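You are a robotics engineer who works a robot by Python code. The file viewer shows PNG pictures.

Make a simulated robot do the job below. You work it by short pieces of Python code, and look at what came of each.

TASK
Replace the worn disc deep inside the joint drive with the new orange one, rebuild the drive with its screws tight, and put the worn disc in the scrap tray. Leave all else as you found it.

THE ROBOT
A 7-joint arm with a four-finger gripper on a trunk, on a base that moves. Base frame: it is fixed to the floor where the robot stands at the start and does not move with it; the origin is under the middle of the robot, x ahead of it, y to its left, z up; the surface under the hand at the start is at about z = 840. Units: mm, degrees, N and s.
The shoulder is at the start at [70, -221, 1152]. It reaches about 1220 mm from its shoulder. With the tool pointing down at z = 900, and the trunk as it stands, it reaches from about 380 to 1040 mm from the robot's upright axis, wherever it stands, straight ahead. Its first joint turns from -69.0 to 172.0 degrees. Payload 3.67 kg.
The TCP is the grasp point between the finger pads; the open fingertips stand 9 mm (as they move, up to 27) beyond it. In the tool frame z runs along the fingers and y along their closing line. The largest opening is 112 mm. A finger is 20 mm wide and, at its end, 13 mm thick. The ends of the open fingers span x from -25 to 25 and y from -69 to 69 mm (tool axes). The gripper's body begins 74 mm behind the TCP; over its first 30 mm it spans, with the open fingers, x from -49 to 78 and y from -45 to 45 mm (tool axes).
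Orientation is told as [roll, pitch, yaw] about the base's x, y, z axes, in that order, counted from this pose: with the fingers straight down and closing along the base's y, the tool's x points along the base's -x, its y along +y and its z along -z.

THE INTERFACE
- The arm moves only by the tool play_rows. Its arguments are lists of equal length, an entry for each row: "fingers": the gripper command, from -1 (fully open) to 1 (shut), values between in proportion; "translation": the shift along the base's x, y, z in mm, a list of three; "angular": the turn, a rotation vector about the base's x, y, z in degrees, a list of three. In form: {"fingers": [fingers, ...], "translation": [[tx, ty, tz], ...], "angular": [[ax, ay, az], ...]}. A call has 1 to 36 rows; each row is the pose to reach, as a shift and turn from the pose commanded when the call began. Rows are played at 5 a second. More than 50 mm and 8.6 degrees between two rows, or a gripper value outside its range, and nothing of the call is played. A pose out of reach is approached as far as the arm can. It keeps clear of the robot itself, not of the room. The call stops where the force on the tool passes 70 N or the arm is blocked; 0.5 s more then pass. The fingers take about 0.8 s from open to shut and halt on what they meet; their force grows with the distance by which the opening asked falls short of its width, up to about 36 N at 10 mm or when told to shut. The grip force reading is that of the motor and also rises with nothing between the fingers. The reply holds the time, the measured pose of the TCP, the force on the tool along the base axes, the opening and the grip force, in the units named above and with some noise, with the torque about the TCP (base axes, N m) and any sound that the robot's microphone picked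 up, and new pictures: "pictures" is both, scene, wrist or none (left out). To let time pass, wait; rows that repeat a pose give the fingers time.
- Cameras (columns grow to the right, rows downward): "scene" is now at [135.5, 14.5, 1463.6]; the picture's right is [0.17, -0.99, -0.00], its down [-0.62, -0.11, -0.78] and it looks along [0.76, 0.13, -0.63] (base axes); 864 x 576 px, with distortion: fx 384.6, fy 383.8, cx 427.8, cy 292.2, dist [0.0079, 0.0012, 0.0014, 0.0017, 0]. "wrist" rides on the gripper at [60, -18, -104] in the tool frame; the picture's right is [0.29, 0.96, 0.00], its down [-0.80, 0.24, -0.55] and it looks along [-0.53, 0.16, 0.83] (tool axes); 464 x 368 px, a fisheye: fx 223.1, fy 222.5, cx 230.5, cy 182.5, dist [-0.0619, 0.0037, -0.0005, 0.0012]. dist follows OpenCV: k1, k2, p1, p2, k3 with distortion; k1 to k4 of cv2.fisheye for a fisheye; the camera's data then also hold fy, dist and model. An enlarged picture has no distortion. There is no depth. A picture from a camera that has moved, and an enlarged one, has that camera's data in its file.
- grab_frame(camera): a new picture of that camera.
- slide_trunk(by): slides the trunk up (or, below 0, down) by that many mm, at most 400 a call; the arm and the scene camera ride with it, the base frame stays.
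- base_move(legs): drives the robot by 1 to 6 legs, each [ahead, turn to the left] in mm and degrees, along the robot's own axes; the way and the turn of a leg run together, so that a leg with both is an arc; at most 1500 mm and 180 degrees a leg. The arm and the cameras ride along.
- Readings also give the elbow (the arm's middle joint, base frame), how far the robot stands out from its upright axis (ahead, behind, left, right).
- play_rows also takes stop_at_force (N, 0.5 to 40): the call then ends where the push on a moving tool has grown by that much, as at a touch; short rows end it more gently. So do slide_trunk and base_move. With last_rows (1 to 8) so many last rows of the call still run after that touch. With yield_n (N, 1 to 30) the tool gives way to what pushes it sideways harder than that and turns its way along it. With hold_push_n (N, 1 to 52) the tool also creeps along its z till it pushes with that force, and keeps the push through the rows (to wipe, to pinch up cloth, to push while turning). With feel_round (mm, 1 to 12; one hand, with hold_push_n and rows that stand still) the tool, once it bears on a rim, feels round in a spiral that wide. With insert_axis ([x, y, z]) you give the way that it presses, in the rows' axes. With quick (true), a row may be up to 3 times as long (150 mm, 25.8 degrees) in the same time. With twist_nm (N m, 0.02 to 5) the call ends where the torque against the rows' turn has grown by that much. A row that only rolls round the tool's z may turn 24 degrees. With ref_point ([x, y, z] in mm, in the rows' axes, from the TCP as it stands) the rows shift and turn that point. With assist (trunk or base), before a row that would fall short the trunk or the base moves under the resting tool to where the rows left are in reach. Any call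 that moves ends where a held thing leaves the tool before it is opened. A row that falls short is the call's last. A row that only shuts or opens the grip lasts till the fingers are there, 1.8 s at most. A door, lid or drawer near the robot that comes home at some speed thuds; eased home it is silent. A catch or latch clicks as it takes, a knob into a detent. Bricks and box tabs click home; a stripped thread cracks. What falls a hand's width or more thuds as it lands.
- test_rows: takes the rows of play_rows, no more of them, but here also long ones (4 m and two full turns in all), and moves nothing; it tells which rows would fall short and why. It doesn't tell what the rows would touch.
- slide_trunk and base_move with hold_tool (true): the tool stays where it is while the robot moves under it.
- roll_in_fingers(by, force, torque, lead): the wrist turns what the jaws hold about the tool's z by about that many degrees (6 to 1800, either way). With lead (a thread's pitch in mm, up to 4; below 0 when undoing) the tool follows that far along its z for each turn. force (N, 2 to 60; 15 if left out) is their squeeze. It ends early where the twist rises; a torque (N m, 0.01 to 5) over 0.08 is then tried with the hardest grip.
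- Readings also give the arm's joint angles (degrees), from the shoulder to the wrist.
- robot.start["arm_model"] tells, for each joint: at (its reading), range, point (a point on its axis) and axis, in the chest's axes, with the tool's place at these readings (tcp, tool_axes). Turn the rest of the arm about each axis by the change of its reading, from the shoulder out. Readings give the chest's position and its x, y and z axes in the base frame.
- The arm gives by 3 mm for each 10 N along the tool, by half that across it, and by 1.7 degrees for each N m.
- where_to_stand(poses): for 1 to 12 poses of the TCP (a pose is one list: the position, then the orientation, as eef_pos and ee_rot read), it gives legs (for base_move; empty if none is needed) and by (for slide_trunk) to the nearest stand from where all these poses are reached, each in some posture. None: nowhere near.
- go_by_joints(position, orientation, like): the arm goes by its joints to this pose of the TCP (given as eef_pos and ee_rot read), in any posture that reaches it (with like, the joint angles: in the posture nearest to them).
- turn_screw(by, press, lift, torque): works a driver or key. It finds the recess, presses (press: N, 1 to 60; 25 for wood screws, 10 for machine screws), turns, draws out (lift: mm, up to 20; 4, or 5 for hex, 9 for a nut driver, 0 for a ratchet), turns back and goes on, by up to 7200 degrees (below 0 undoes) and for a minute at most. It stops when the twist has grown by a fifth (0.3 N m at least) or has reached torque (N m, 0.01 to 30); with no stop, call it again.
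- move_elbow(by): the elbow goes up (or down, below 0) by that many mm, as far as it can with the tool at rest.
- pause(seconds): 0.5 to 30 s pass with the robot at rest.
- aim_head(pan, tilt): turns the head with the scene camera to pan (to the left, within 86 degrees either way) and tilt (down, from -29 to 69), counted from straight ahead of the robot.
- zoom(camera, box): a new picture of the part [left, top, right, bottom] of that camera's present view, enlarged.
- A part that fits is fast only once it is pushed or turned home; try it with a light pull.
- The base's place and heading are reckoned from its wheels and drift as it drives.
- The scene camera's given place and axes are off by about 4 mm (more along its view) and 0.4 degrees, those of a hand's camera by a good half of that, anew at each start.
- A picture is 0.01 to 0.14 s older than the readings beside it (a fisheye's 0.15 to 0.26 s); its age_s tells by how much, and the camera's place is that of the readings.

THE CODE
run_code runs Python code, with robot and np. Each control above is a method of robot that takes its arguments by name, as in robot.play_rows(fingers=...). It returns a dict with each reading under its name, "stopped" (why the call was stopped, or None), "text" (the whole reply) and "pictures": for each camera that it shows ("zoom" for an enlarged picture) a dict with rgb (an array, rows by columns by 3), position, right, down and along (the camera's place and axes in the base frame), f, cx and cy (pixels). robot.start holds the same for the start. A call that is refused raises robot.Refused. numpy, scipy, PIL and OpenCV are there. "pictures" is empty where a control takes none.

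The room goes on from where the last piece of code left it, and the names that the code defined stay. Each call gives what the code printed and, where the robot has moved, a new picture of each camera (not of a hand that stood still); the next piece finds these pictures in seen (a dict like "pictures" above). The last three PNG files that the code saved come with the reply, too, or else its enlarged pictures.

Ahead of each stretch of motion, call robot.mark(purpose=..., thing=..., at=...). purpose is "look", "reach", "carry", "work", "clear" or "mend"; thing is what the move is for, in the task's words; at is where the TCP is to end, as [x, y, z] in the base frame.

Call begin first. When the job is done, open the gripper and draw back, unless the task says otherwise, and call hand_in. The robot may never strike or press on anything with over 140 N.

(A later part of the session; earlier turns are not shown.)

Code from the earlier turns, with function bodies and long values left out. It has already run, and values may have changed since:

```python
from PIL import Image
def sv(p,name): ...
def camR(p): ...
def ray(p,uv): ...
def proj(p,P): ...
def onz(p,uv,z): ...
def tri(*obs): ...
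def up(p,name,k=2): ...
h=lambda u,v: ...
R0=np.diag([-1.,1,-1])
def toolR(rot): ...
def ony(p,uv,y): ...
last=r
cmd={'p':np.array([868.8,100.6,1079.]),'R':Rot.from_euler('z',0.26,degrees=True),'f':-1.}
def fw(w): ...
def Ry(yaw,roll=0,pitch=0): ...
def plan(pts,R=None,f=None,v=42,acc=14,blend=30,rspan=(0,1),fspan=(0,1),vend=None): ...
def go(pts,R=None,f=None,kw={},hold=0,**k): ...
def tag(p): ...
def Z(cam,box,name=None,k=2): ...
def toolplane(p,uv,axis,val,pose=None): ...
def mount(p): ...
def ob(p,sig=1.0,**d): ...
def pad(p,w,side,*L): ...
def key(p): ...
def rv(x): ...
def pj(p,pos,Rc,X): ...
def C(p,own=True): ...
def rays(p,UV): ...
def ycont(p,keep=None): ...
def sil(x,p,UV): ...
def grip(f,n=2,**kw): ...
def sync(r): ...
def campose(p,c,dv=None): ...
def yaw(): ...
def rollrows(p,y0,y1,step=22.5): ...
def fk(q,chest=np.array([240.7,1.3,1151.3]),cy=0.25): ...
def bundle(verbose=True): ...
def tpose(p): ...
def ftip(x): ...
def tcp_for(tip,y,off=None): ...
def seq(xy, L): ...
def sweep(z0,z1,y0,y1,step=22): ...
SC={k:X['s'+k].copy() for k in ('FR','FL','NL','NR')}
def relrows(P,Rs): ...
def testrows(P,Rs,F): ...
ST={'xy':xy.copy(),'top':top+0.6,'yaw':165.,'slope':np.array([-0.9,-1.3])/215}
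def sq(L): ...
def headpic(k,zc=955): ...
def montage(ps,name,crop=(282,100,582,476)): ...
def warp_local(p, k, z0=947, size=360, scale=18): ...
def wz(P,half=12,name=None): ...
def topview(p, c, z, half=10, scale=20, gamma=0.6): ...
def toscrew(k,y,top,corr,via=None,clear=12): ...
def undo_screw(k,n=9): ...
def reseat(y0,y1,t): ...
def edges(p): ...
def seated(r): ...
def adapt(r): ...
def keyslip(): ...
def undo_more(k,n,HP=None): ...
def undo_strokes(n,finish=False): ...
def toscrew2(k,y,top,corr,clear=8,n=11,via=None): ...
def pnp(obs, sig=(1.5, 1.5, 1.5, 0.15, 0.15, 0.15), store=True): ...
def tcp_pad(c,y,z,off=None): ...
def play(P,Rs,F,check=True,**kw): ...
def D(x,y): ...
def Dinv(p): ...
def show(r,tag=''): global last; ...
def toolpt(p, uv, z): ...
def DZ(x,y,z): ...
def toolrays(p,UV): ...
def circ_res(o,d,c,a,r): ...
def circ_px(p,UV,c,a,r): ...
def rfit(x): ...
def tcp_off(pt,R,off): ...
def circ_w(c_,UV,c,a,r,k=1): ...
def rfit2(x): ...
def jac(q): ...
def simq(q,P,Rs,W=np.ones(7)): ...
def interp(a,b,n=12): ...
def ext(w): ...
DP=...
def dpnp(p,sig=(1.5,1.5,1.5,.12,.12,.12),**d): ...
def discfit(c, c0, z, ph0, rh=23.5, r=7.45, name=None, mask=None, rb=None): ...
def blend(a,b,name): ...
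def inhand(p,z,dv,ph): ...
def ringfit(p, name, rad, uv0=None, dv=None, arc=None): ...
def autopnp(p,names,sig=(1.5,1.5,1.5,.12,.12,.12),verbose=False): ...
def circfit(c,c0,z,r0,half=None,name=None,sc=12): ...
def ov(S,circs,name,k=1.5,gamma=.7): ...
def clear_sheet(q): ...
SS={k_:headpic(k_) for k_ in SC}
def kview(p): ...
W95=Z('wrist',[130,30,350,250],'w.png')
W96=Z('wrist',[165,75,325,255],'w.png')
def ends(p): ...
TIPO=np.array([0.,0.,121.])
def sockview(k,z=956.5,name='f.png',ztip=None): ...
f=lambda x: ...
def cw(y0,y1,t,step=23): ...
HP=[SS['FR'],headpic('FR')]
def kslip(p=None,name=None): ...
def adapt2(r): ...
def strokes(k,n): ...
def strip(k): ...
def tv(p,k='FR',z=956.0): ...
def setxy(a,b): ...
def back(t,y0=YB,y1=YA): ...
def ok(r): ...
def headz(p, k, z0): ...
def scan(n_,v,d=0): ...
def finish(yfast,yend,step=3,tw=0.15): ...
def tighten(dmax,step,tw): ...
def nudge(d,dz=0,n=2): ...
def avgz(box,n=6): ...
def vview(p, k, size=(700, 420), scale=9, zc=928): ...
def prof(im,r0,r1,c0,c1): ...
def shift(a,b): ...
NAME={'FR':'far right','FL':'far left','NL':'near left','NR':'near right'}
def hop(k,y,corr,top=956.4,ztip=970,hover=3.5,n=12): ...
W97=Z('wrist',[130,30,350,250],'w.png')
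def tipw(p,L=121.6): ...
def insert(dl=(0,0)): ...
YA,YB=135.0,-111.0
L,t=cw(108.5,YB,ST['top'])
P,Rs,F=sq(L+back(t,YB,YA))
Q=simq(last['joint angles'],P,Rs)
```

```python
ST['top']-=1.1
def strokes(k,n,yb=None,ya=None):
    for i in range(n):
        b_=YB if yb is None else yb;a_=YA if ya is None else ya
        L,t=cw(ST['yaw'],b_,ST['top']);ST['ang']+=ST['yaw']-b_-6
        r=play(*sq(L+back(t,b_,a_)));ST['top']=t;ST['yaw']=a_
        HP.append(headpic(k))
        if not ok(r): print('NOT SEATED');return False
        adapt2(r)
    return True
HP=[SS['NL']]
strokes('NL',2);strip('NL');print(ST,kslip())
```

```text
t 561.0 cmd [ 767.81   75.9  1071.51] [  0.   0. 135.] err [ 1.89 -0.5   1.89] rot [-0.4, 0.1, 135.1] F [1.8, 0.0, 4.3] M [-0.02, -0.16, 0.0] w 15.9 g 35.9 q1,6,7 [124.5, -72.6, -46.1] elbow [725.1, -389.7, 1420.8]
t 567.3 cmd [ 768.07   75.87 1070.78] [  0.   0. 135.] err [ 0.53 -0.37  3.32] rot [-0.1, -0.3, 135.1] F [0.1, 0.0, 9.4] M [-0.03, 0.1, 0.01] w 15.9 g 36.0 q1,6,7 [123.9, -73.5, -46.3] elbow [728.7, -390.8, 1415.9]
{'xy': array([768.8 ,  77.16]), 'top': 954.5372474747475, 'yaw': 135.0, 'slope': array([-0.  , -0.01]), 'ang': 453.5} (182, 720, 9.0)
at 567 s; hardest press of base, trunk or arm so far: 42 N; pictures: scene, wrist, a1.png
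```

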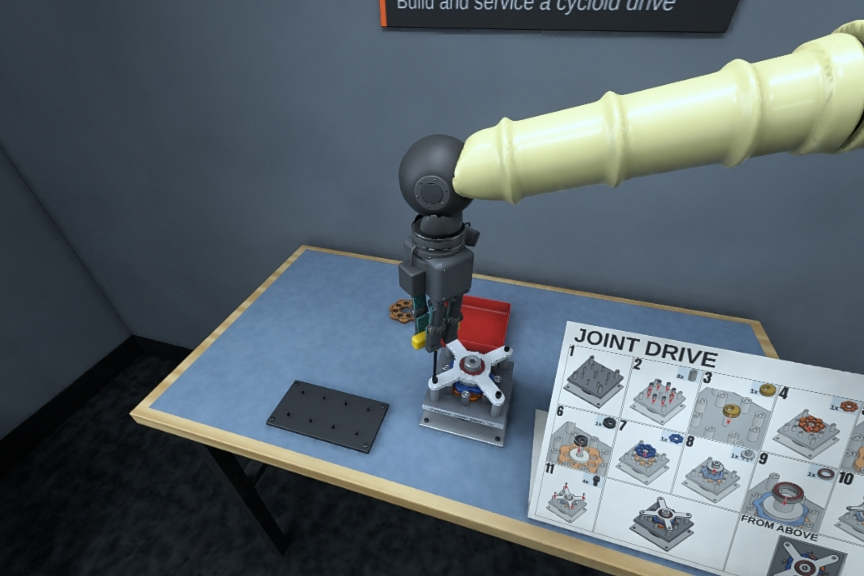

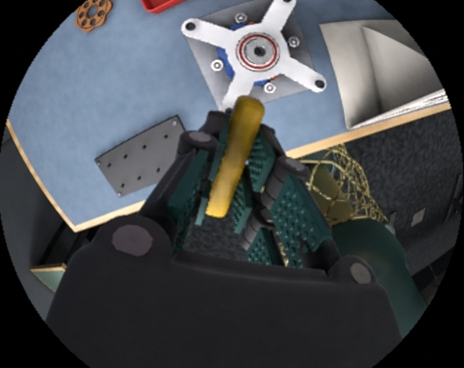

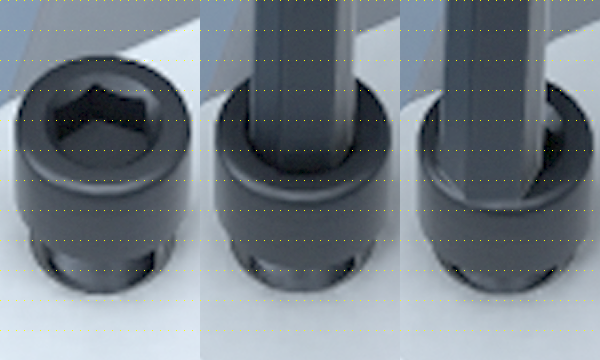

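```python
sockview('NL',z=955.0,ztip=955.2);W98=Z('wrist',[165,75,325,255]);blend(W96,W98,'b.png')
Image.fromarray(np.vstack([headz(SS['NL'],'NL',956.2),headz(HP[-1],'NL',955.0)])).save('f2.png')
```

```text
at 567 s; hardest press of base, trunk or arm so far: 42 N; pictures: f.png, b.png, f2.png
```

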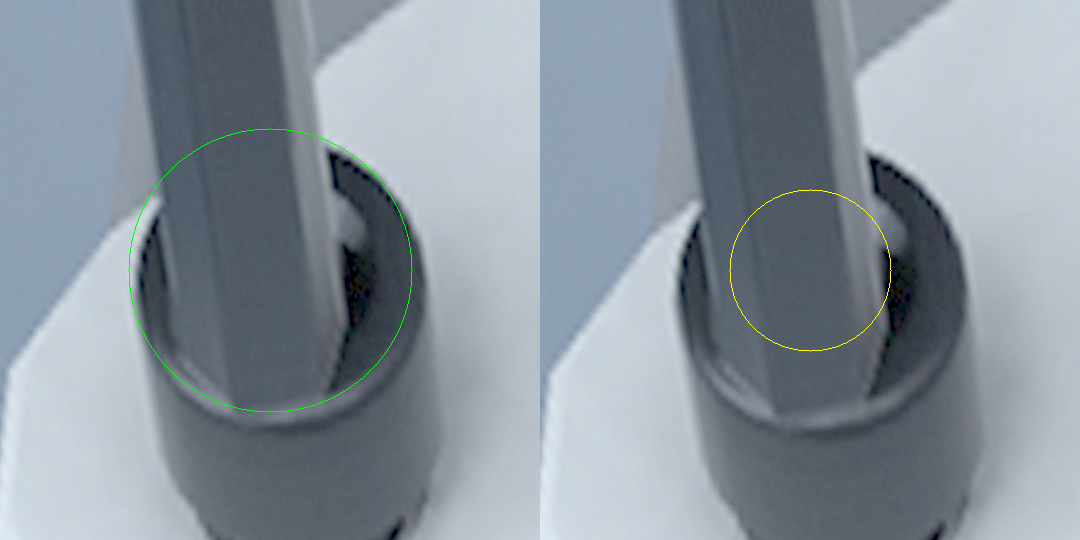

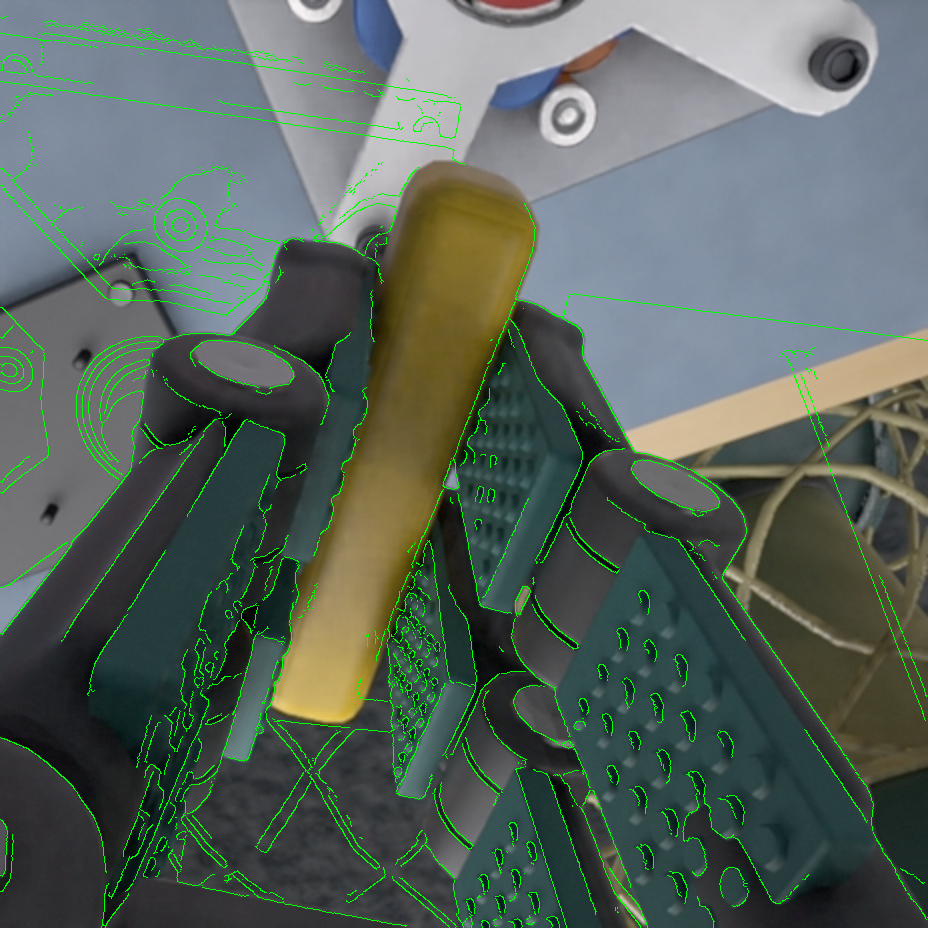

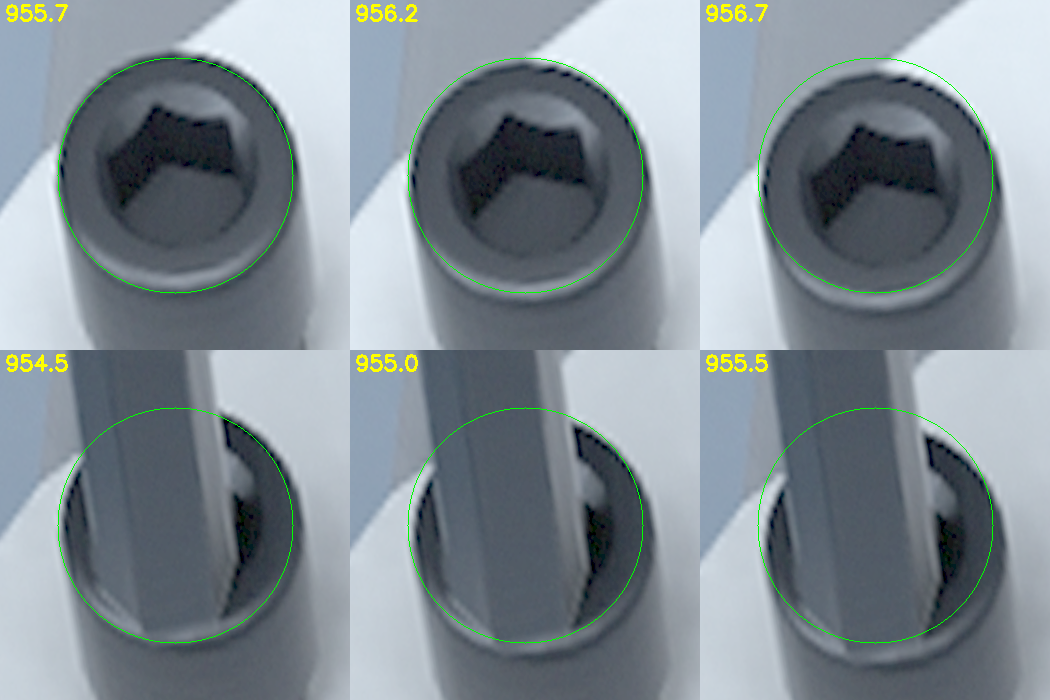

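```python
robot.mark(purpose='mend',thing='near left screw',at=[770,75.2,1069])
p0=cmd['p'].copy();ST['top']=t=952.7
q=p0[:2]+[2.0,-0.7]
P=[np.r_[p0[:2],t+121+.8],np.r_[q,t+121+2.5],np.r_[q,t+121+1.5],np.r_[q,t+121-2],np.r_[q,t+121-4.2]]
r=play(P,[cmd['R']]*5,[1]*5)
sockview('NL',z=954.6);
```

```text
t 568.5 cmd [ 770.07   75.17 1069.5 ] [  0.   0. 135.] err [ 1.03 -0.97  3.  ] rot [-0.2, -0.3, 135.0] F [0.0, -0.7, 7.1] M [-0.05, -0.04, -0.01] w 15.9 g 35.4 q1,6,7 [123.9, -73.1, -46.3] elbow [728.7, -390.8, 1415.9]
at 569 s; hardest press of base, trunk or arm so far: 42 N; pictures: scene, wrist, f.png
```

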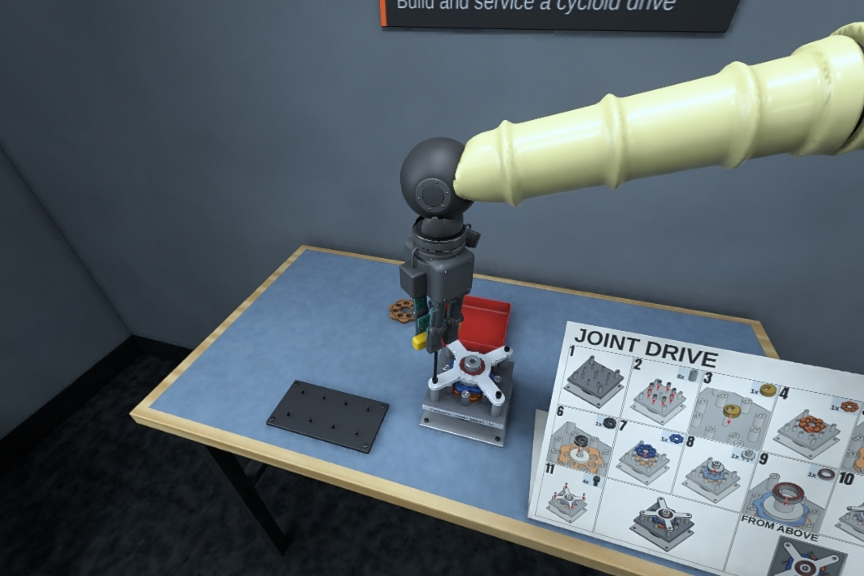

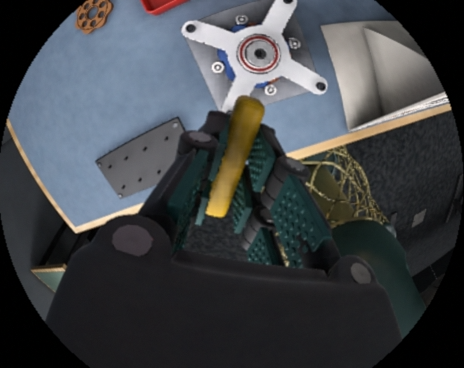

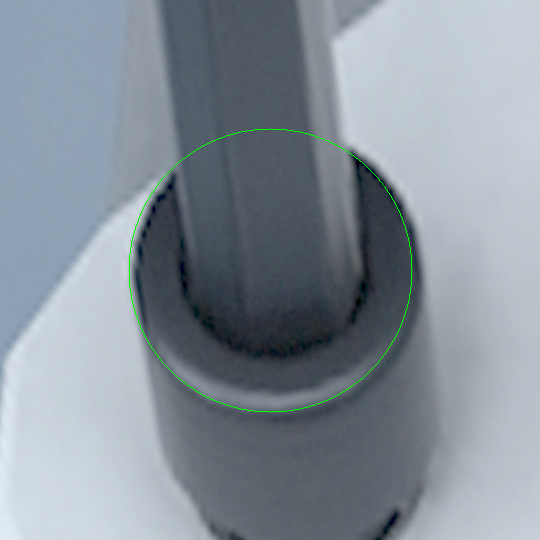

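```python
robot.mark(purpose='work',thing='near left screw',at=[769,76,1067])
ST['top']=953.3;ST['slope']=np.zeros(2)
def offw(y,o=None):
    o=TIPO if o is None else o
    return (Ry(y).as_matrix()@R0@np.r_[o[:2],0])[:2]
TIPO=np.array([-2.1,-0.6,121.]);ST['xy']=np.array([770.2,74.95])+offw(135);print(ST['xy']-SC['NL'][:2])
def best(r): M=r['moment'];return cmd['p'][:2]+0.6*np.array([-M[1],M[0]])/0.121
L,t=cw(135,YB,ST['top']);r=play(*sq(L+[L[-1]]));ST['top']=t;ST['ang']+=240;ST['yaw']=YB
print(best(r),kslip());sockview('NL',z=954.0);
```

```text
[0.1  0.16]
t 571.3 cmd [ 770.45   78.6  1069.03] [   0.    0. -111.] err [0.05 0.7  1.07] rot [-0.3, 0.3, -110.9] F [-0.9, 1.7, 6.7] M [0.25, 0.03, 0.0] w 15.9 g 35.9 q1,6,7 [161.2, -41.3, 151.1] elbow [507.2, -141.1, 1627.0]
[770.3   79.84] (166, 720, 9.0)
at 571 s; hardest press of base, trunk or arm so far: 42 N; pictures: scene, wrist, f.png
```

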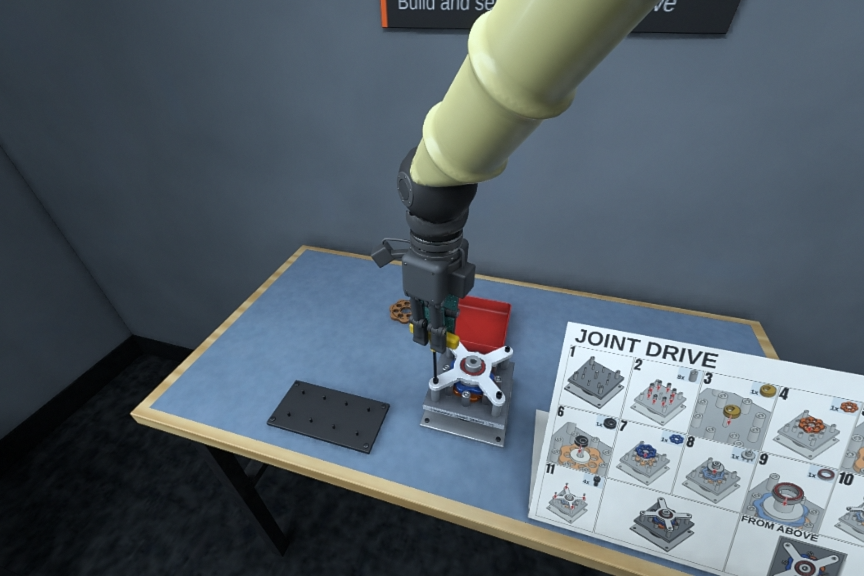

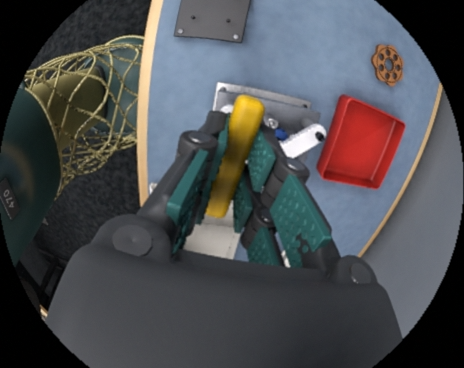

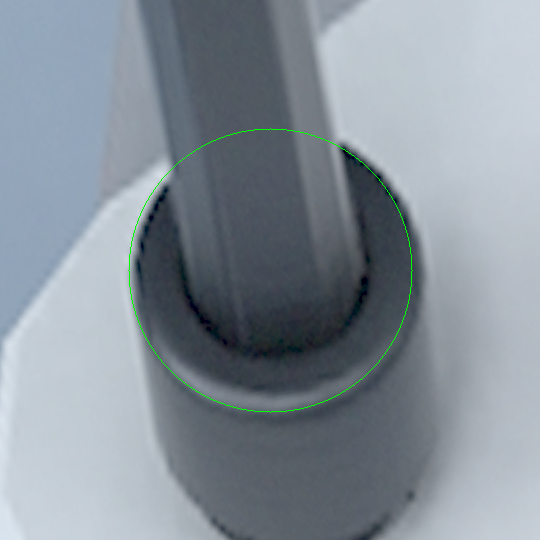

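```python
TIPO=np.array([-2.85,-0.67,121.]);ST['xy']=np.array([768.66,77.43])
def learn(r,gc=0.0):
    # share the side error between the key's lean in the pads and the screw's centre
    e=best(r)-cmd['p'][:2];y=ST['yaw'];Rt=(Ry(y).as_matrix()@R0)[:2,:2]
    ST['xy']=ST['xy']+gc*e;d=-Rt.T@((1-gc)*e);TIPO[:2]+=d*[0.9,0.5]
    ST['top']+=0.4*(r['contact_force'][2]-4.8)/3.3
def ret(k,ya=None):
    ya=YA if ya is None else ya
    r=play(*sq(back(ST['top'],ST['yaw'],ya)));ST['yaw']=ya;HP.append(headpic(k))
    s=r['stopped'] is None and r['contact_force'][2]<8.3 and r['elbow'][2]>1340
    if s: learn(r,0.4)
    else: print('NOT SEATED')
    return s
def stroke(k,yb):
    L,t=cw(ST['yaw'],yb,ST['top']);r=play(*sq(L));ST['ang']+=ST['yaw']-yb-6;ST['top']=t;ST['yaw']=yb
    learn(r,0.2);print('   ',ST['ang'],TIPO,ST['xy']-SC[k][:2],ST['top']);return r
ST['top']+=0.3
if ret('NL'):
    stroke('NL',YB);ret('NL')
strip('NL');print(kslip())
```

```text
t 575.3 cmd [ 770.2    74.94 1069.73] [  0.   0. 135.] err [ 0.4  -0.44  1.57] rot [-0.2, 0.3, 134.8] F [1.9, -2.7, 2.8] M [-0.22, -0.24, -0.03] w 15.9 g 35.6 q1,6,7 [123.1, -74.1, -45.4] elbow [731.1, -393.2, 1409.6]
t 578.2 cmd [ 771.08   80.23 1068.42] [   0.    0. -111.] err [1.22 0.07 1.78] rot [-0.4, 0.5, -111.7] F [-0.1, 3.8, 2.4] M [0.4, 0.09, 0.0] w 15.9 g 35.7 q1,6,7 [160.3, -41.4, 153.6] elbow [512.4, -152.2, 1627.9]
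    933.5 [ -4.94  -0.2  121.  ] [0.01 0.69] 951.7333333333333
t 582.0 cmd [ 772.4    73.76 1068.53] [  0.   0. 135.] err [ 0.2  -0.66  1.27] rot [0.2, 0.0, 134.9] F [-0.2, -2.4, 3.9] M [-0.26, -0.08, -0.04] w 15.9 g 36.2 q1,6,7 [122.1, -74.9, -45.9] elbow [735.0, -392.7, 1404.3]
(178, 728, 7.3)
at 582 s; hardest press of base, trunk or arm so far: 42 N; pictures: scene, wrist, a1.png
```

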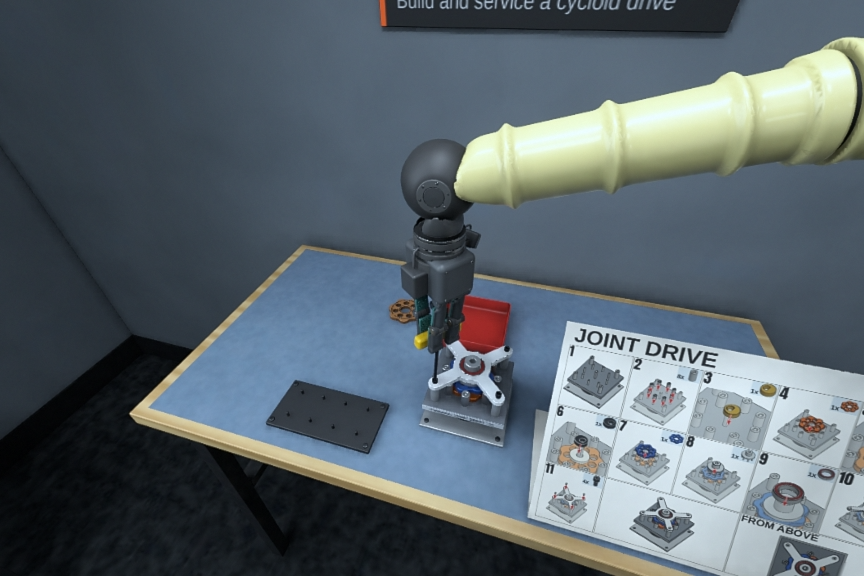

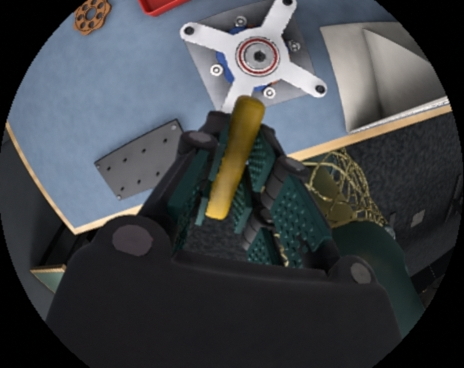

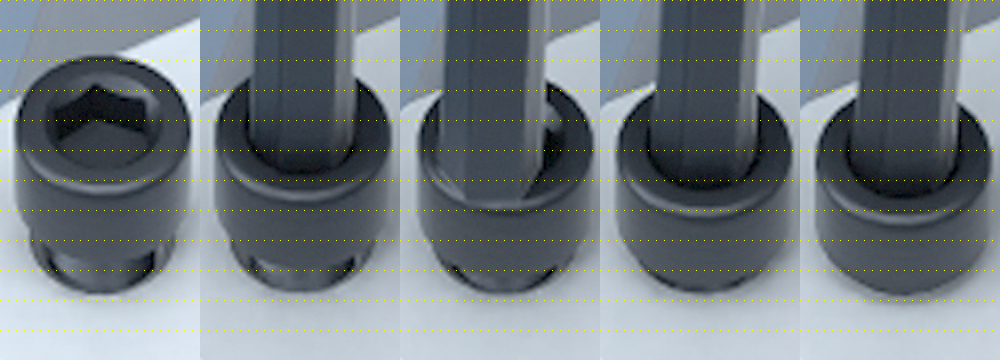

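```python
print(TIPO,ST['xy']-SC['NL'][:2],best(last))
robot.mark(purpose='mend',thing='hex key',at=[768.3,76.8,1068.5])
xh=(Ry(135).as_matrix()@R0)[:,0];p0=cmd['p'].copy()
P=[p0-xh*d+[0,0,-.3] for d in (1.5,3.5,5.5,7,7)]
r=play(P,[cmd['R']]*5,[1]*5);print(best(r),kslip())
sockview('NL',z=953.3);
```

```text
[ -5.58  -0.39 121.  ] [0.17 0.18] [772.8   72.47]
t 583.1 cmd [ 767.45   78.71 1068.23] [  0.   0. 135.] err [ 2.25 -1.71  1.07] rot [0.0, 0.8, 134.8] F [3.7, -3.2, 4.0] M [-0.48, -0.38, 0.0] w 15.9 g 35.8 q1,6,7 [122.7, -74.7, -44.9] elbow [733.2, -384.3, 1410.5]
[769.33  76.33] (182, 720, 9.0)
at 583 s; hardest press of base, trunk or arm so far: 42 N; pictures: scene, wrist, f.png
```

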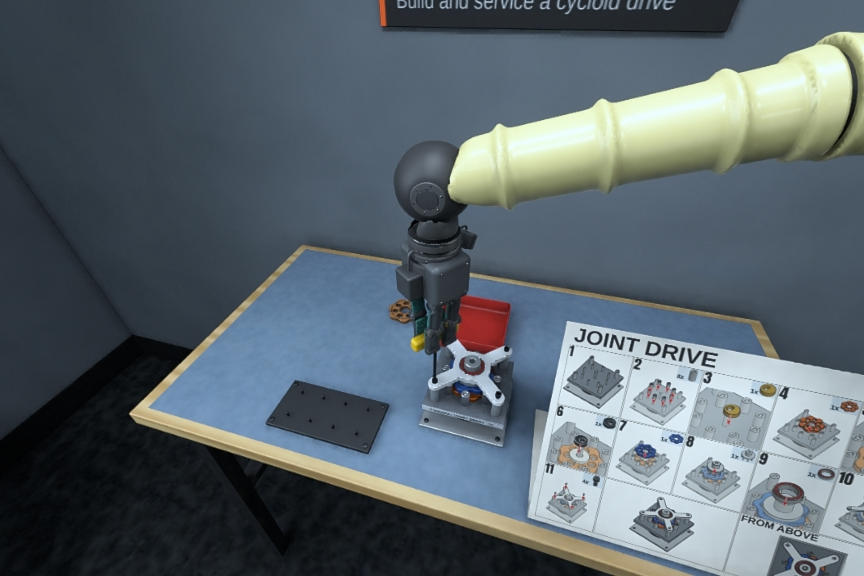

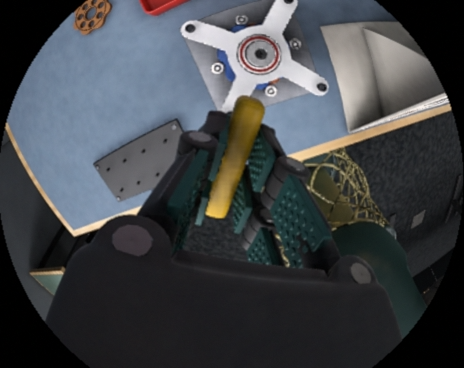

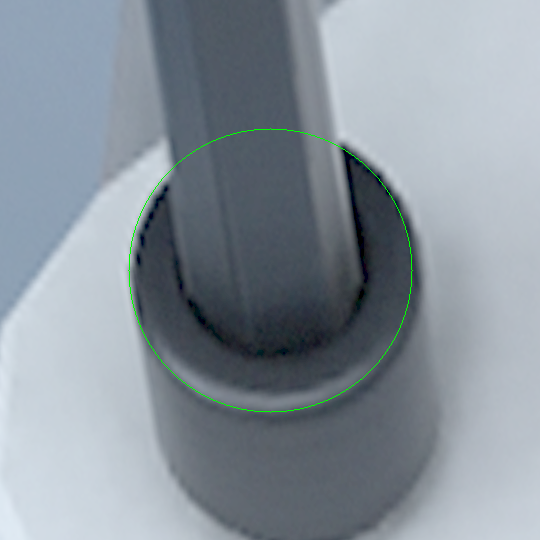

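```python
robot.mark(purpose='work',thing='near left screw',at=[769.5,76,1067])
def best(r): M=r['moment'];return cmd['p'][:2]+0.7*np.array([-M[1],M[0]])/0.121
ST['xy']=np.array([769.0,76.9]);Rt=(Ry(135).as_matrix()@R0)[:2,:2];TIPO[:2]=Rt.T@(ST['xy']-np.array([769.8,75.7]));TIPO[1]=-0.5;print(TIPO)
def eased(y0,y1,vmax=22,a=(6,13),b=(15,9,4)):
    D_=abs(y1-y0);s=np.sign(y1-y0);rem=D_-sum(a)-sum(b)
    if rem<8:
        n=max(2,int(np.ceil(D_/10)));st=[D_/n]*n
    else:
        n=int(np.ceil(rem/vmax));st=list(a)+[rem/n]*n+list(b)
    return list(y0+s*np.cumsum(st))
def cw(y0,y1,t):
    return [(t-4.5-max(0,y0-6-y)/360,y) for y in eased(y0,y1)],t-(y0-y1-6)/360
def back(t,y0,y1):
    Ys=eased(y0+2,y1,23.5,a=(6,16),b=(14,6))
    return [(t-1.5,y0+1.5),(t+1.5,y0+2)]+[(t+4,y) for y in Ys[:-2]]+[(t+3,Ys[-2]),(t+2,y1),(t+0.5,y1),(t-2,y1),(t-4.2,y1)]
YB=-51.
r=play(*sq([(ST['top']-4.4,135)]*1));
stroke('NL',YB);print(kslip());ret('NL');print(kslip())
```

```text
[ -1.41  -0.5  121.  ]
t 583.7 cmd [ 769.65   75.55 1068.22] [  0.   0. 135.] err [ 0.15 -0.65  1.08] rot [-0.5, -0.3, 134.9] F [1.4, 0.6, 3.3] M [0.13, -0.12, 0.01] w 15.9 g 36.1 q1,6,7 [122.3, -74.1, -45.5] elbow [735.5, -392.3, 1403.6]
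t 586.6 cmd [ 768.5    78.31 1067.62] [  0.   0. -51.] err [0.1  0.79 1.78] rot [0.0, -0.1, -51.4] F [-1.3, 0.7, 4.0] M [0.06, 0.13, 0.01] w 15.9 g 35.6 q1,6,7 [151.1, -47.5, 115.4] elbow [588.7, -248.0, 1589.1]
    1113.5 [ -1.95  -0.35 121.  ] [-0.19  0.27] 951.0272727272727
(166, 720, 9.0)
t 589.9 cmd [ 769.98   75.34 1067.83] [  0.   0. 135.] err [1.12 0.16 0.47] rot [0.2, -0.2, 134.7] F [0.2, -2.2, 2.5] M [-0.26, -0.01, 0.02] w 15.9 g 36.2 q1,6,7 [121.2, -75.3, -44.8] elbow [737.6, -391.8, 1397.6]
(184, 720, 9.0)
at 590 s; hardest press of base, trunk or arm so far: 42 N; pictures: scene, wrist, 1029_zoom.png, 1031_zoom.png, 1032_zoom.png
```

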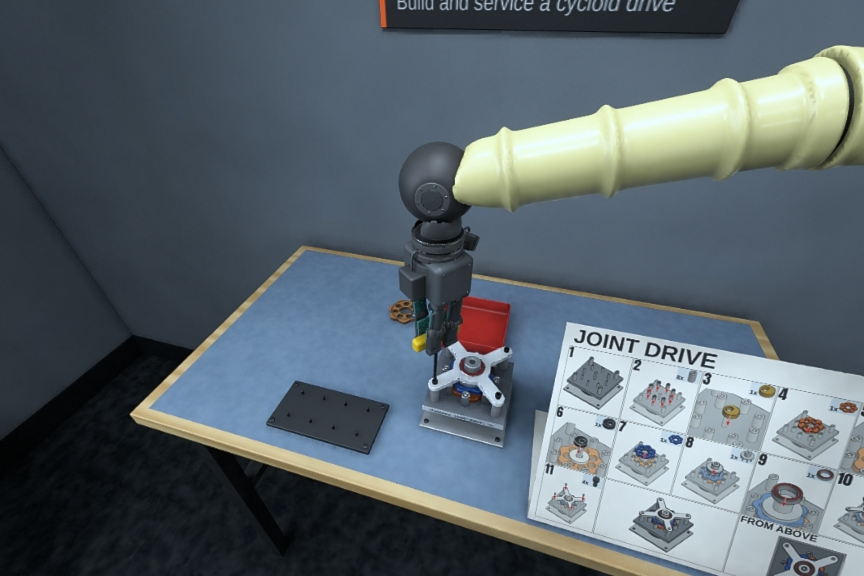

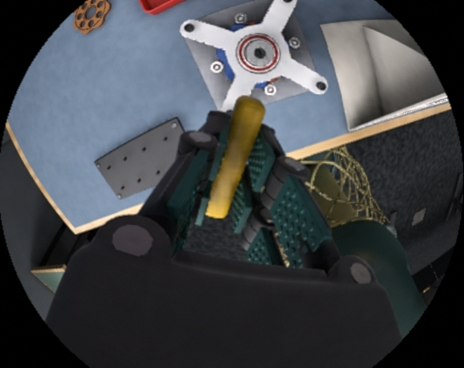

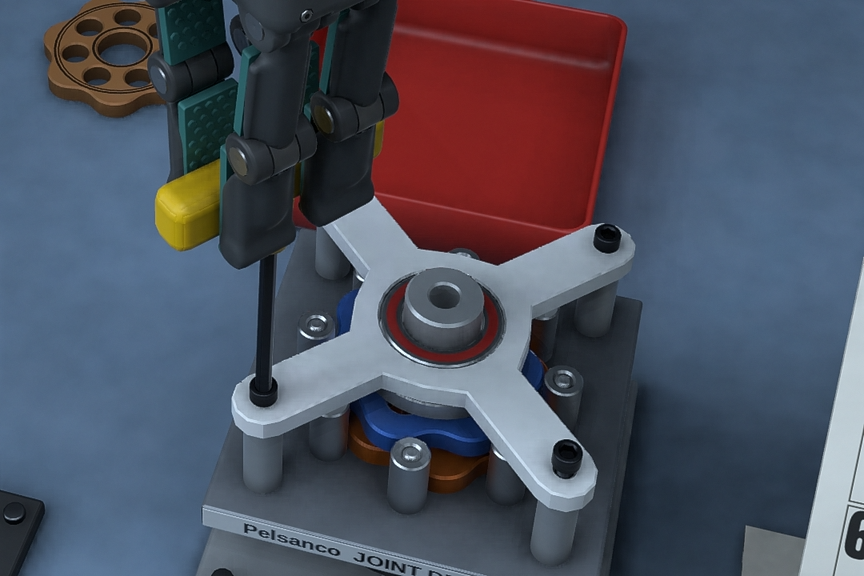

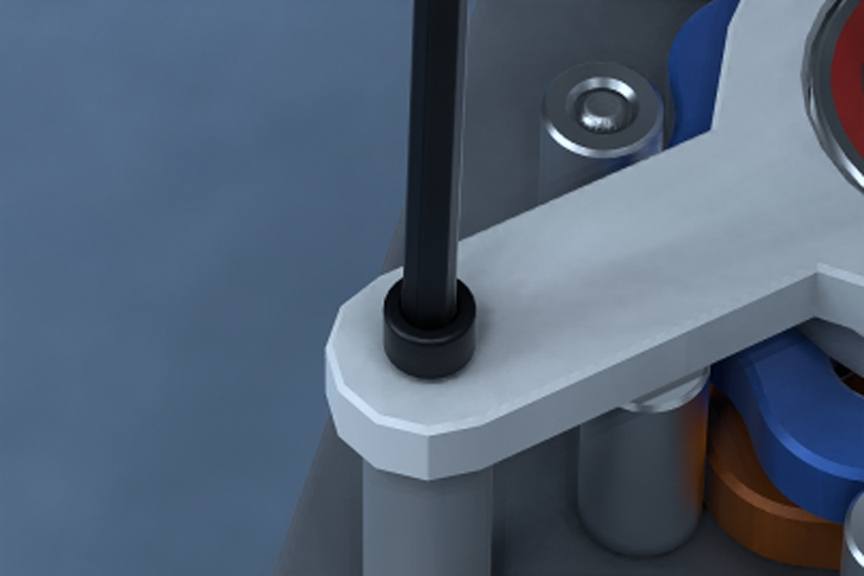

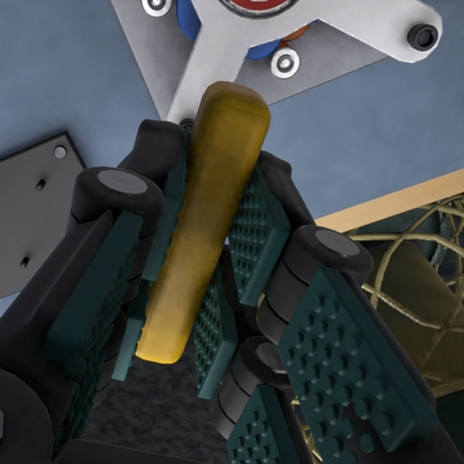

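```python
TIPO[:2]=[-1.95,-0.35];ST['xy']=SC['NL'][:2]+[-0.19,0.27];ST['ins']=np.array([0.05,-1.2])
def ret(k,ya=None):
    ya=YA if ya is None else ya
    P,Rs,F=sq(back(ST['top'],ST['yaw'],ya));n=len(P)
    for i,w in zip(range(n-7,n),(.3,.7,1,1,1,1,1)): P[i]=P[i]+np.r_[ST['ins']*w,0]
    r=play(P,Rs,F);ST['yaw']=ya;HP.append(headpic(k))
    s=r['stopped'] is None and r['contact_force'][2]<8.3 and r['elbow'][2]>1340
    if s:
        ST['ins']=ST['ins']+0.5*(best(r)-cmd['p'][:2]);ST['top']+=0.4*(r['contact_force'][2]-4.8)/3.3
    else: print('NOT SEATED')
    return s
def learn(r,gc=0.0):
    e=0.6*(best(r)-cmd['p'][:2]);y=ST['yaw'];Rt=(Ry(y).as_matrix()@R0)[:2,:2]
    ST['xy']=ST['xy']+gc*e;d=-Rt.T@((1-gc)*e);TIPO[:2]+=d*[0.9,0.5]
    ST['top']+=0.4*(r['contact_force'][2]-4.8)/3.3
def laststroke(k,goal=1510):
    y=ST['yaw'];t=ST['top'];ys=y-6-(1435-ST['ang']);ye=y-6-(goal-ST['ang'])
    Ys=eased(y,ys,a=(6,13),b=(14,9))+list(np.linspace(ys,ye,14)[1:])
    L=[(t-4.8-min(max(0,y-6-a),1450-ST['ang'])/360,a) for a in Ys]
    r=play(*sq(L+[L[-1]]),twist_nm=0.9)
    yn=cmd['R'].as_euler('xyz',degrees=True)[2];ST['ang']+=y-6-yn;ST['yaw']=yn;print(ST['ang'])
    return r
stroke('NL',YB)
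if ret('NL'):
    r=laststroke('NL');HP.append(headpic('NL'))
strip('NL');print(ST,kslip())
```

```text
t 592.8 cmd [ 767.89   78.7  1066.75] [  0.   0. -51.] err [ 1.21 -0.3   1.65] rot [-0.1, -0.1, -51.4] F [0.1, 0.6, 4.2] M [0.07, 0.06, 0.0] w 15.9 g 35.6 q1,6,7 [149.9, -48.4, 117.1] elbow [593.9, -257.0, 1588.3]
    1293.5 [ -2.18  -0.35 121.  ] [-0.23  0.32] 950.1757575757575
t 596.2 cmd [ 770.15   74.03 1066.98] [  0.   0. 135.] err [-0.05 -1.13  1.72] rot [-0.3, -0.3, 134.8] F [-1.0, 0.1, 1.8] M [0.08, 0.07, 0.01] w 15.9 g 35.8 q1,6,7 [120.6, -75.5, -44.6] elbow [742.9, -396.2, 1395.7]
t 602.5 cmd [ 769.06   79.21 1065.58] [  0.    0.  -87.5] err [ 0.94 -2.51  2.12] rot [0.0, 0.1, -87.0] F [0.3, -4.2, 6.4] M [0.06, 0.05, 0.67] w 16.1 g 35.7 q1,6,7 [154.6, -44.6, 143.7] elbow [561.1, -210.3, 1608.1]
1510.0
{'xy': array([768.81,  77.02]), 'top': 949.8121212121212, 'yaw': np.float64(-87.5), 'slope': array([0., 0.]), 'ang': np.float64(1510.0), 'ins': array([-0.15, -0.97])} (168, 722, 8.6)
at 603 s; hardest press of base, trunk or arm so far: 42 N; pictures: scene, wrist, a1.png
```

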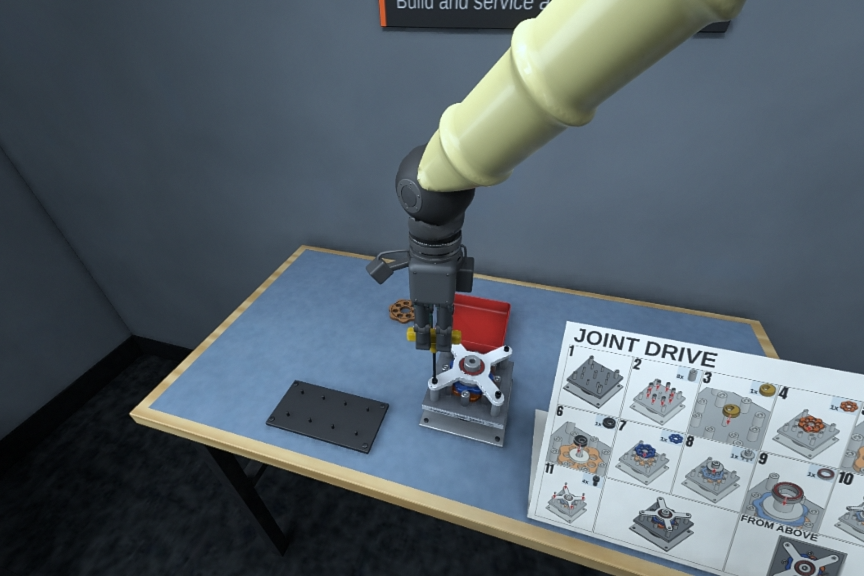

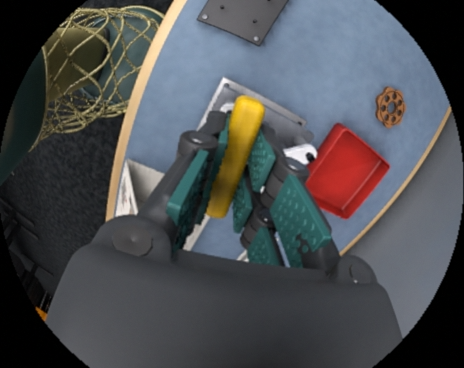

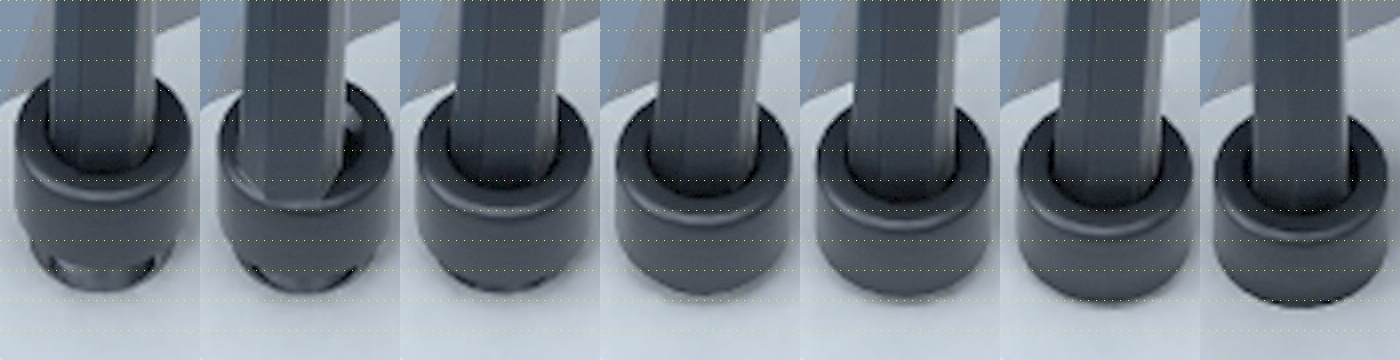

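```python
def nudge(d,dp=(0,0,0),n=2,hold=1):
    p0=cmd['p'].copy();y=cmd['R'].as_euler('xyz',degrees=True)[2];R1=cmd['R']
    P=[p0+np.array(dp)*(i+1)/n for i in range(n)];Rs=[Ry(-d*(i+1)/n)*R1 for i in range(n)]
    r=play(P+[P[-1]]*hold,Rs+[Rs[-1]]*hold,[1]*(n+hold));ST['yaw']=y-d;ST['ang']+=d
    return r
r=nudge(11,(0.2,-1.2,0))
TORQ={'FR':0.81,'NL':r['moment'][2]}
def hop(k,y,corr,top,ztip=969,hover=3.5,n=12,dry=False):
    p0=cmd['p'].copy();R1=cmd['R'];y0=R1.as_euler('xyz',degrees=True)[2]
    ST['top']=top;ST['yaw']=y;ST['ang']=0;ST['xy']=SC[k][:2]+np.array(corr)
    tgt=sq([(top+hover,y)])[0][0]+np.r_[ST['ins'],0];zt=ztip+TIPO[2]
    P=[p0+[0,0,.5],p0+[0,0,3],p0+[0,0,9],np.r_[p0[:2],zt-3]];Rs=[Ry(6)*R1,Ry(8)*R1,Ry(8)*R1,Ry(y0+15)];y0+=15
    for i in range(1,n+1):
        t=i/n;u=t*t*(3-2*t);ur=0.6*t+0.4*u
        z=zt if t<0.8 else zt+(min(zt,tgt[2]+3)-zt)*(t-0.8)/0.2
        P.append(np.r_[p0[:2]+(tgt[:2]-p0[:2])*u,z]);Rs.append(Ry(y0+(y-y0)*ur))
    P+=[tgt,tgt];Rs+=[Ry(y)]*2
    Q=simq(last['joint angles'],P,Rs);print(np.round(Q[-1]),clear_sheet(Q[-1]),min(clear_sheet(q)[0] for q in Q))
    if dry: return
    robot.mark(purpose='work',thing=NAME[k]+' screw',at=[float(v) for v in tgt-[0,0,hover+4.2]])
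    return play(P,Rs,[1]*len(P),quick=True)
hop('NR',177.5,(-0.2,0.2),953.9,hover=9,n=14,dry=True)
```

```text
t 603.2 cmd [ 769.26   78.01 1065.58] [  0.    0.  -98.5] err [ 0.84 -1.41  2.12] rot [-0.1, 0.0, -97.1] F [-3.0, -2.7, 5.5] M [-0.09, 0.08, 0.83] w 16.1 g 36.0 q1,6,7 [156.3, -43.4, 150.0] elbow [547.8, -197.8, 1614.3]
[118.  37.  80. 127. -68. -83. -91.] (82, [700.0, -503.0, 1352.0]) 82
at 603 s; hardest press of base, trunk or arm so far: 42 N; pictures: scene, wrist
```

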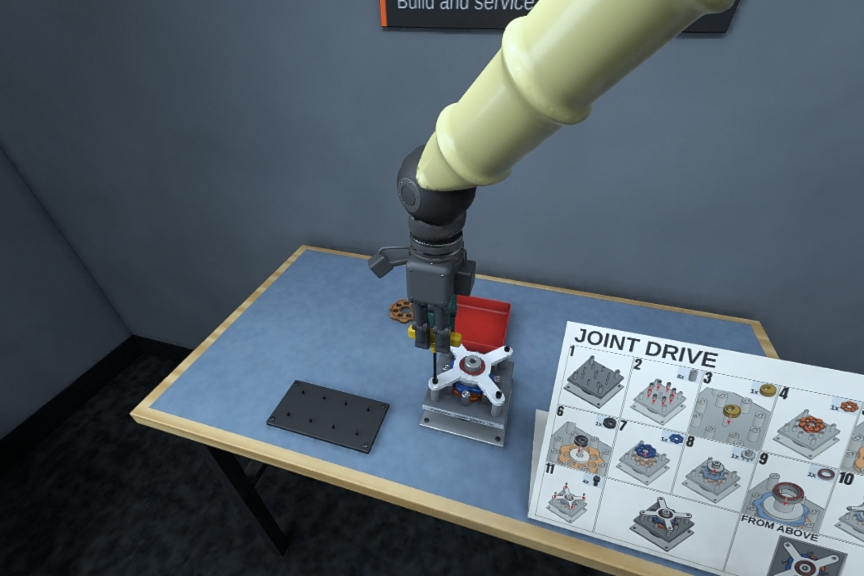

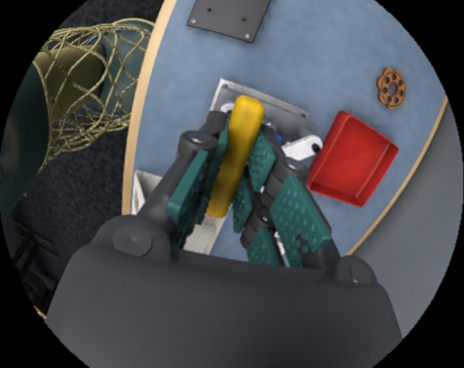

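```python
r=hop('NR',177.5,(-0.2,0.2),953.9,hover=9,n=14)
r=robot.move_elbow(by=65);show(r)
r=robot.pause(seconds=0.5)
W99=Z('wrist',[110,10,370,270],'w.png')
sockview('NR',z=956.2,ztip=965.0);print(kslip())
```

```text
[118.  37.  80. 127. -68. -83. -91.] (82, [700.0, -503.0, 1352.0]) 82
t 607.3 cmd [ 759.23  -28.05 1083.9 ] [  0.    0.  177.5] err [0.87 0.55 1.8 ] rot [-0.3, -0.2, 177.3] F [0.6, 0.5, -0.6] M [-0.01, 0.0, 0.01] w 16.0 g 35.8 q1,6,7 [118.0, -82.7, -90.5] elbow [699.0, -505.8, 1354.1]
t 608.5 cmd [ 759.23  -28.05 1083.9 ] [  0.    0.  177.5] err [0.87 0.35 1.5 ] rot [-0.4, -0.2, 177.1] F [0.6, 0.1, -0.5] M [-0.02, 0.01, 0.02] w 16.0 g 36.0 q1,6,7 [126.5, -75.9, -93.5] elbow [676.0, -493.5, 1405.7]
(186, 728, 7.3)
at 609 s; hardest press of base, trunk or arm so far: 42 N; pictures: scene, wrist, w.png, f.png
```

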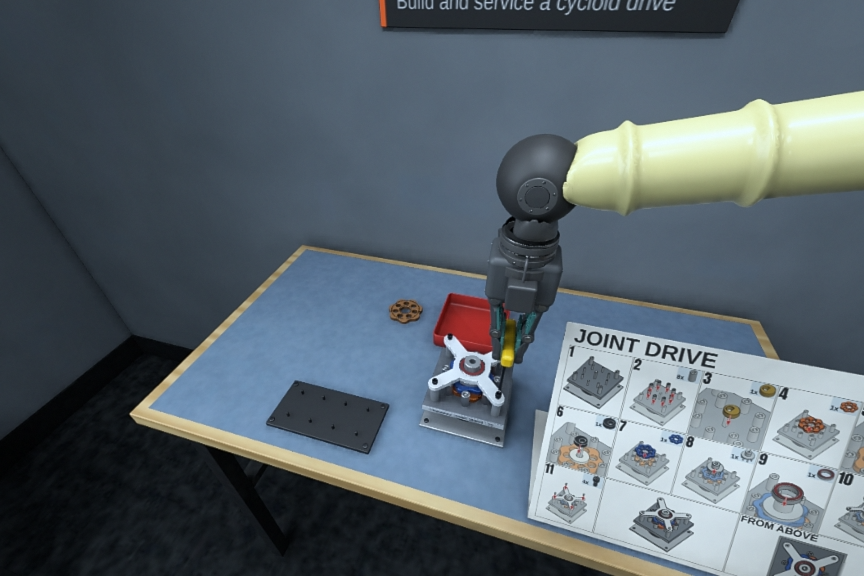

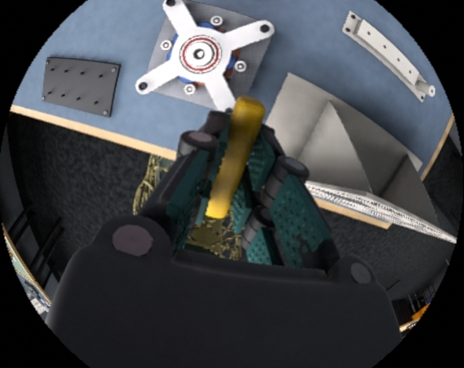

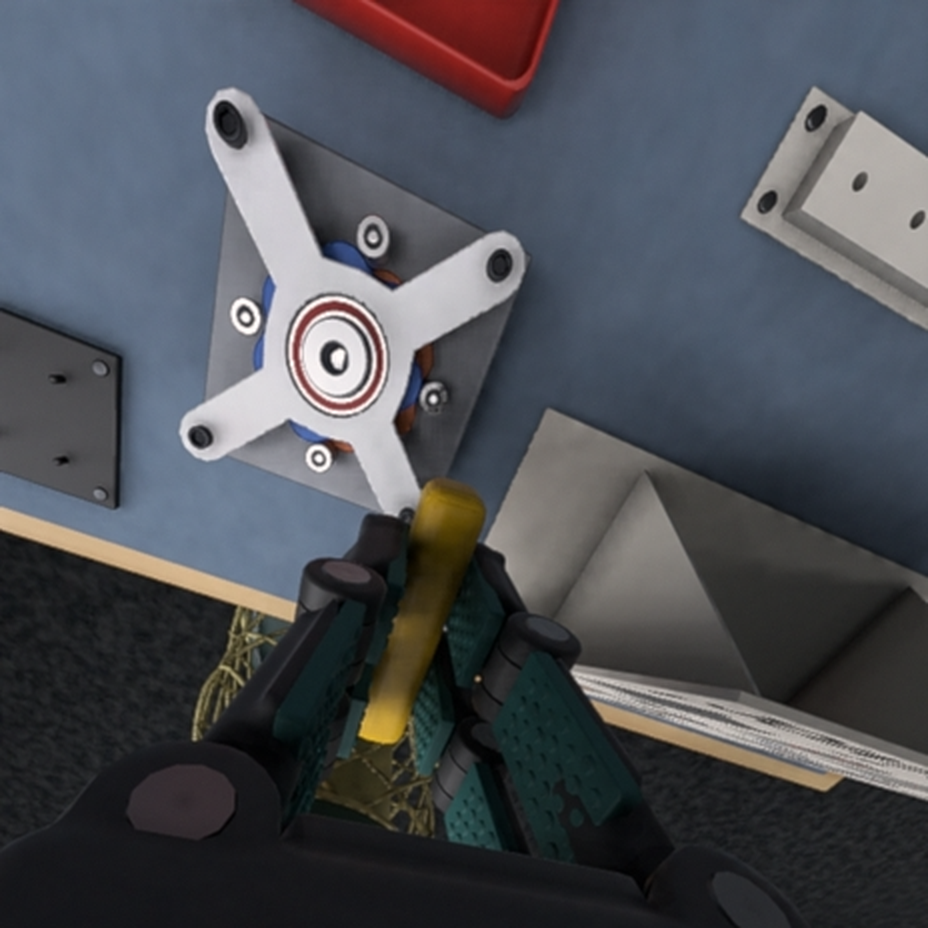

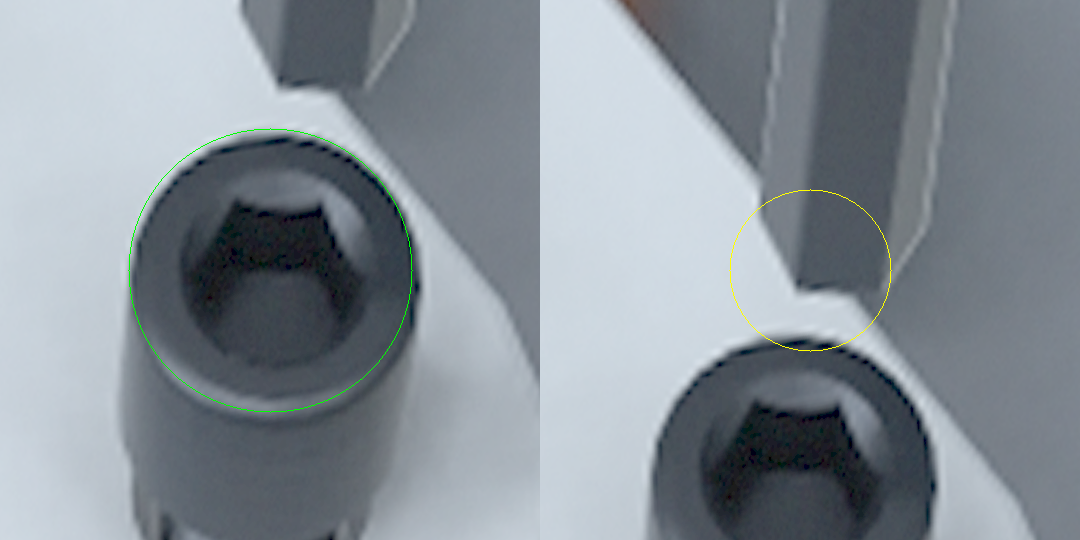

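```python
DP['sNL']=np.r_[SC['NL'][:2],952.0];DP['sFL']=np.r_[SC['FL'][:2],956.2]
b=dpnp(W99,sig=(2,2,3,.3,.3,.3),rF=(373,237),rR=(433,398),rL=(246,316),rN=(319,458),sFL=(228,122),sFR=(499,265),sNL=(199,437),h4=(860,181))
print(cmd['p']+b[:3], tipw(W99,118.5)-np.r_[SC['NR'][:2],0], offw(177.5))
W100=Z('wrist',[165,75,325,255]);blend(W98,W100,'b.png')
```

```text
pnp [ 0.84 -0.49  1.21  0.35  0.19 -0.29] rms px 0.17860675480262858
[ 760.07  -28.55 1085.11] [  2.27  -0.97 966.61] [-2.16  0.44]
at 609 s; hardest press of base, trunk or arm so far: 42 N; pictures: b.png
```

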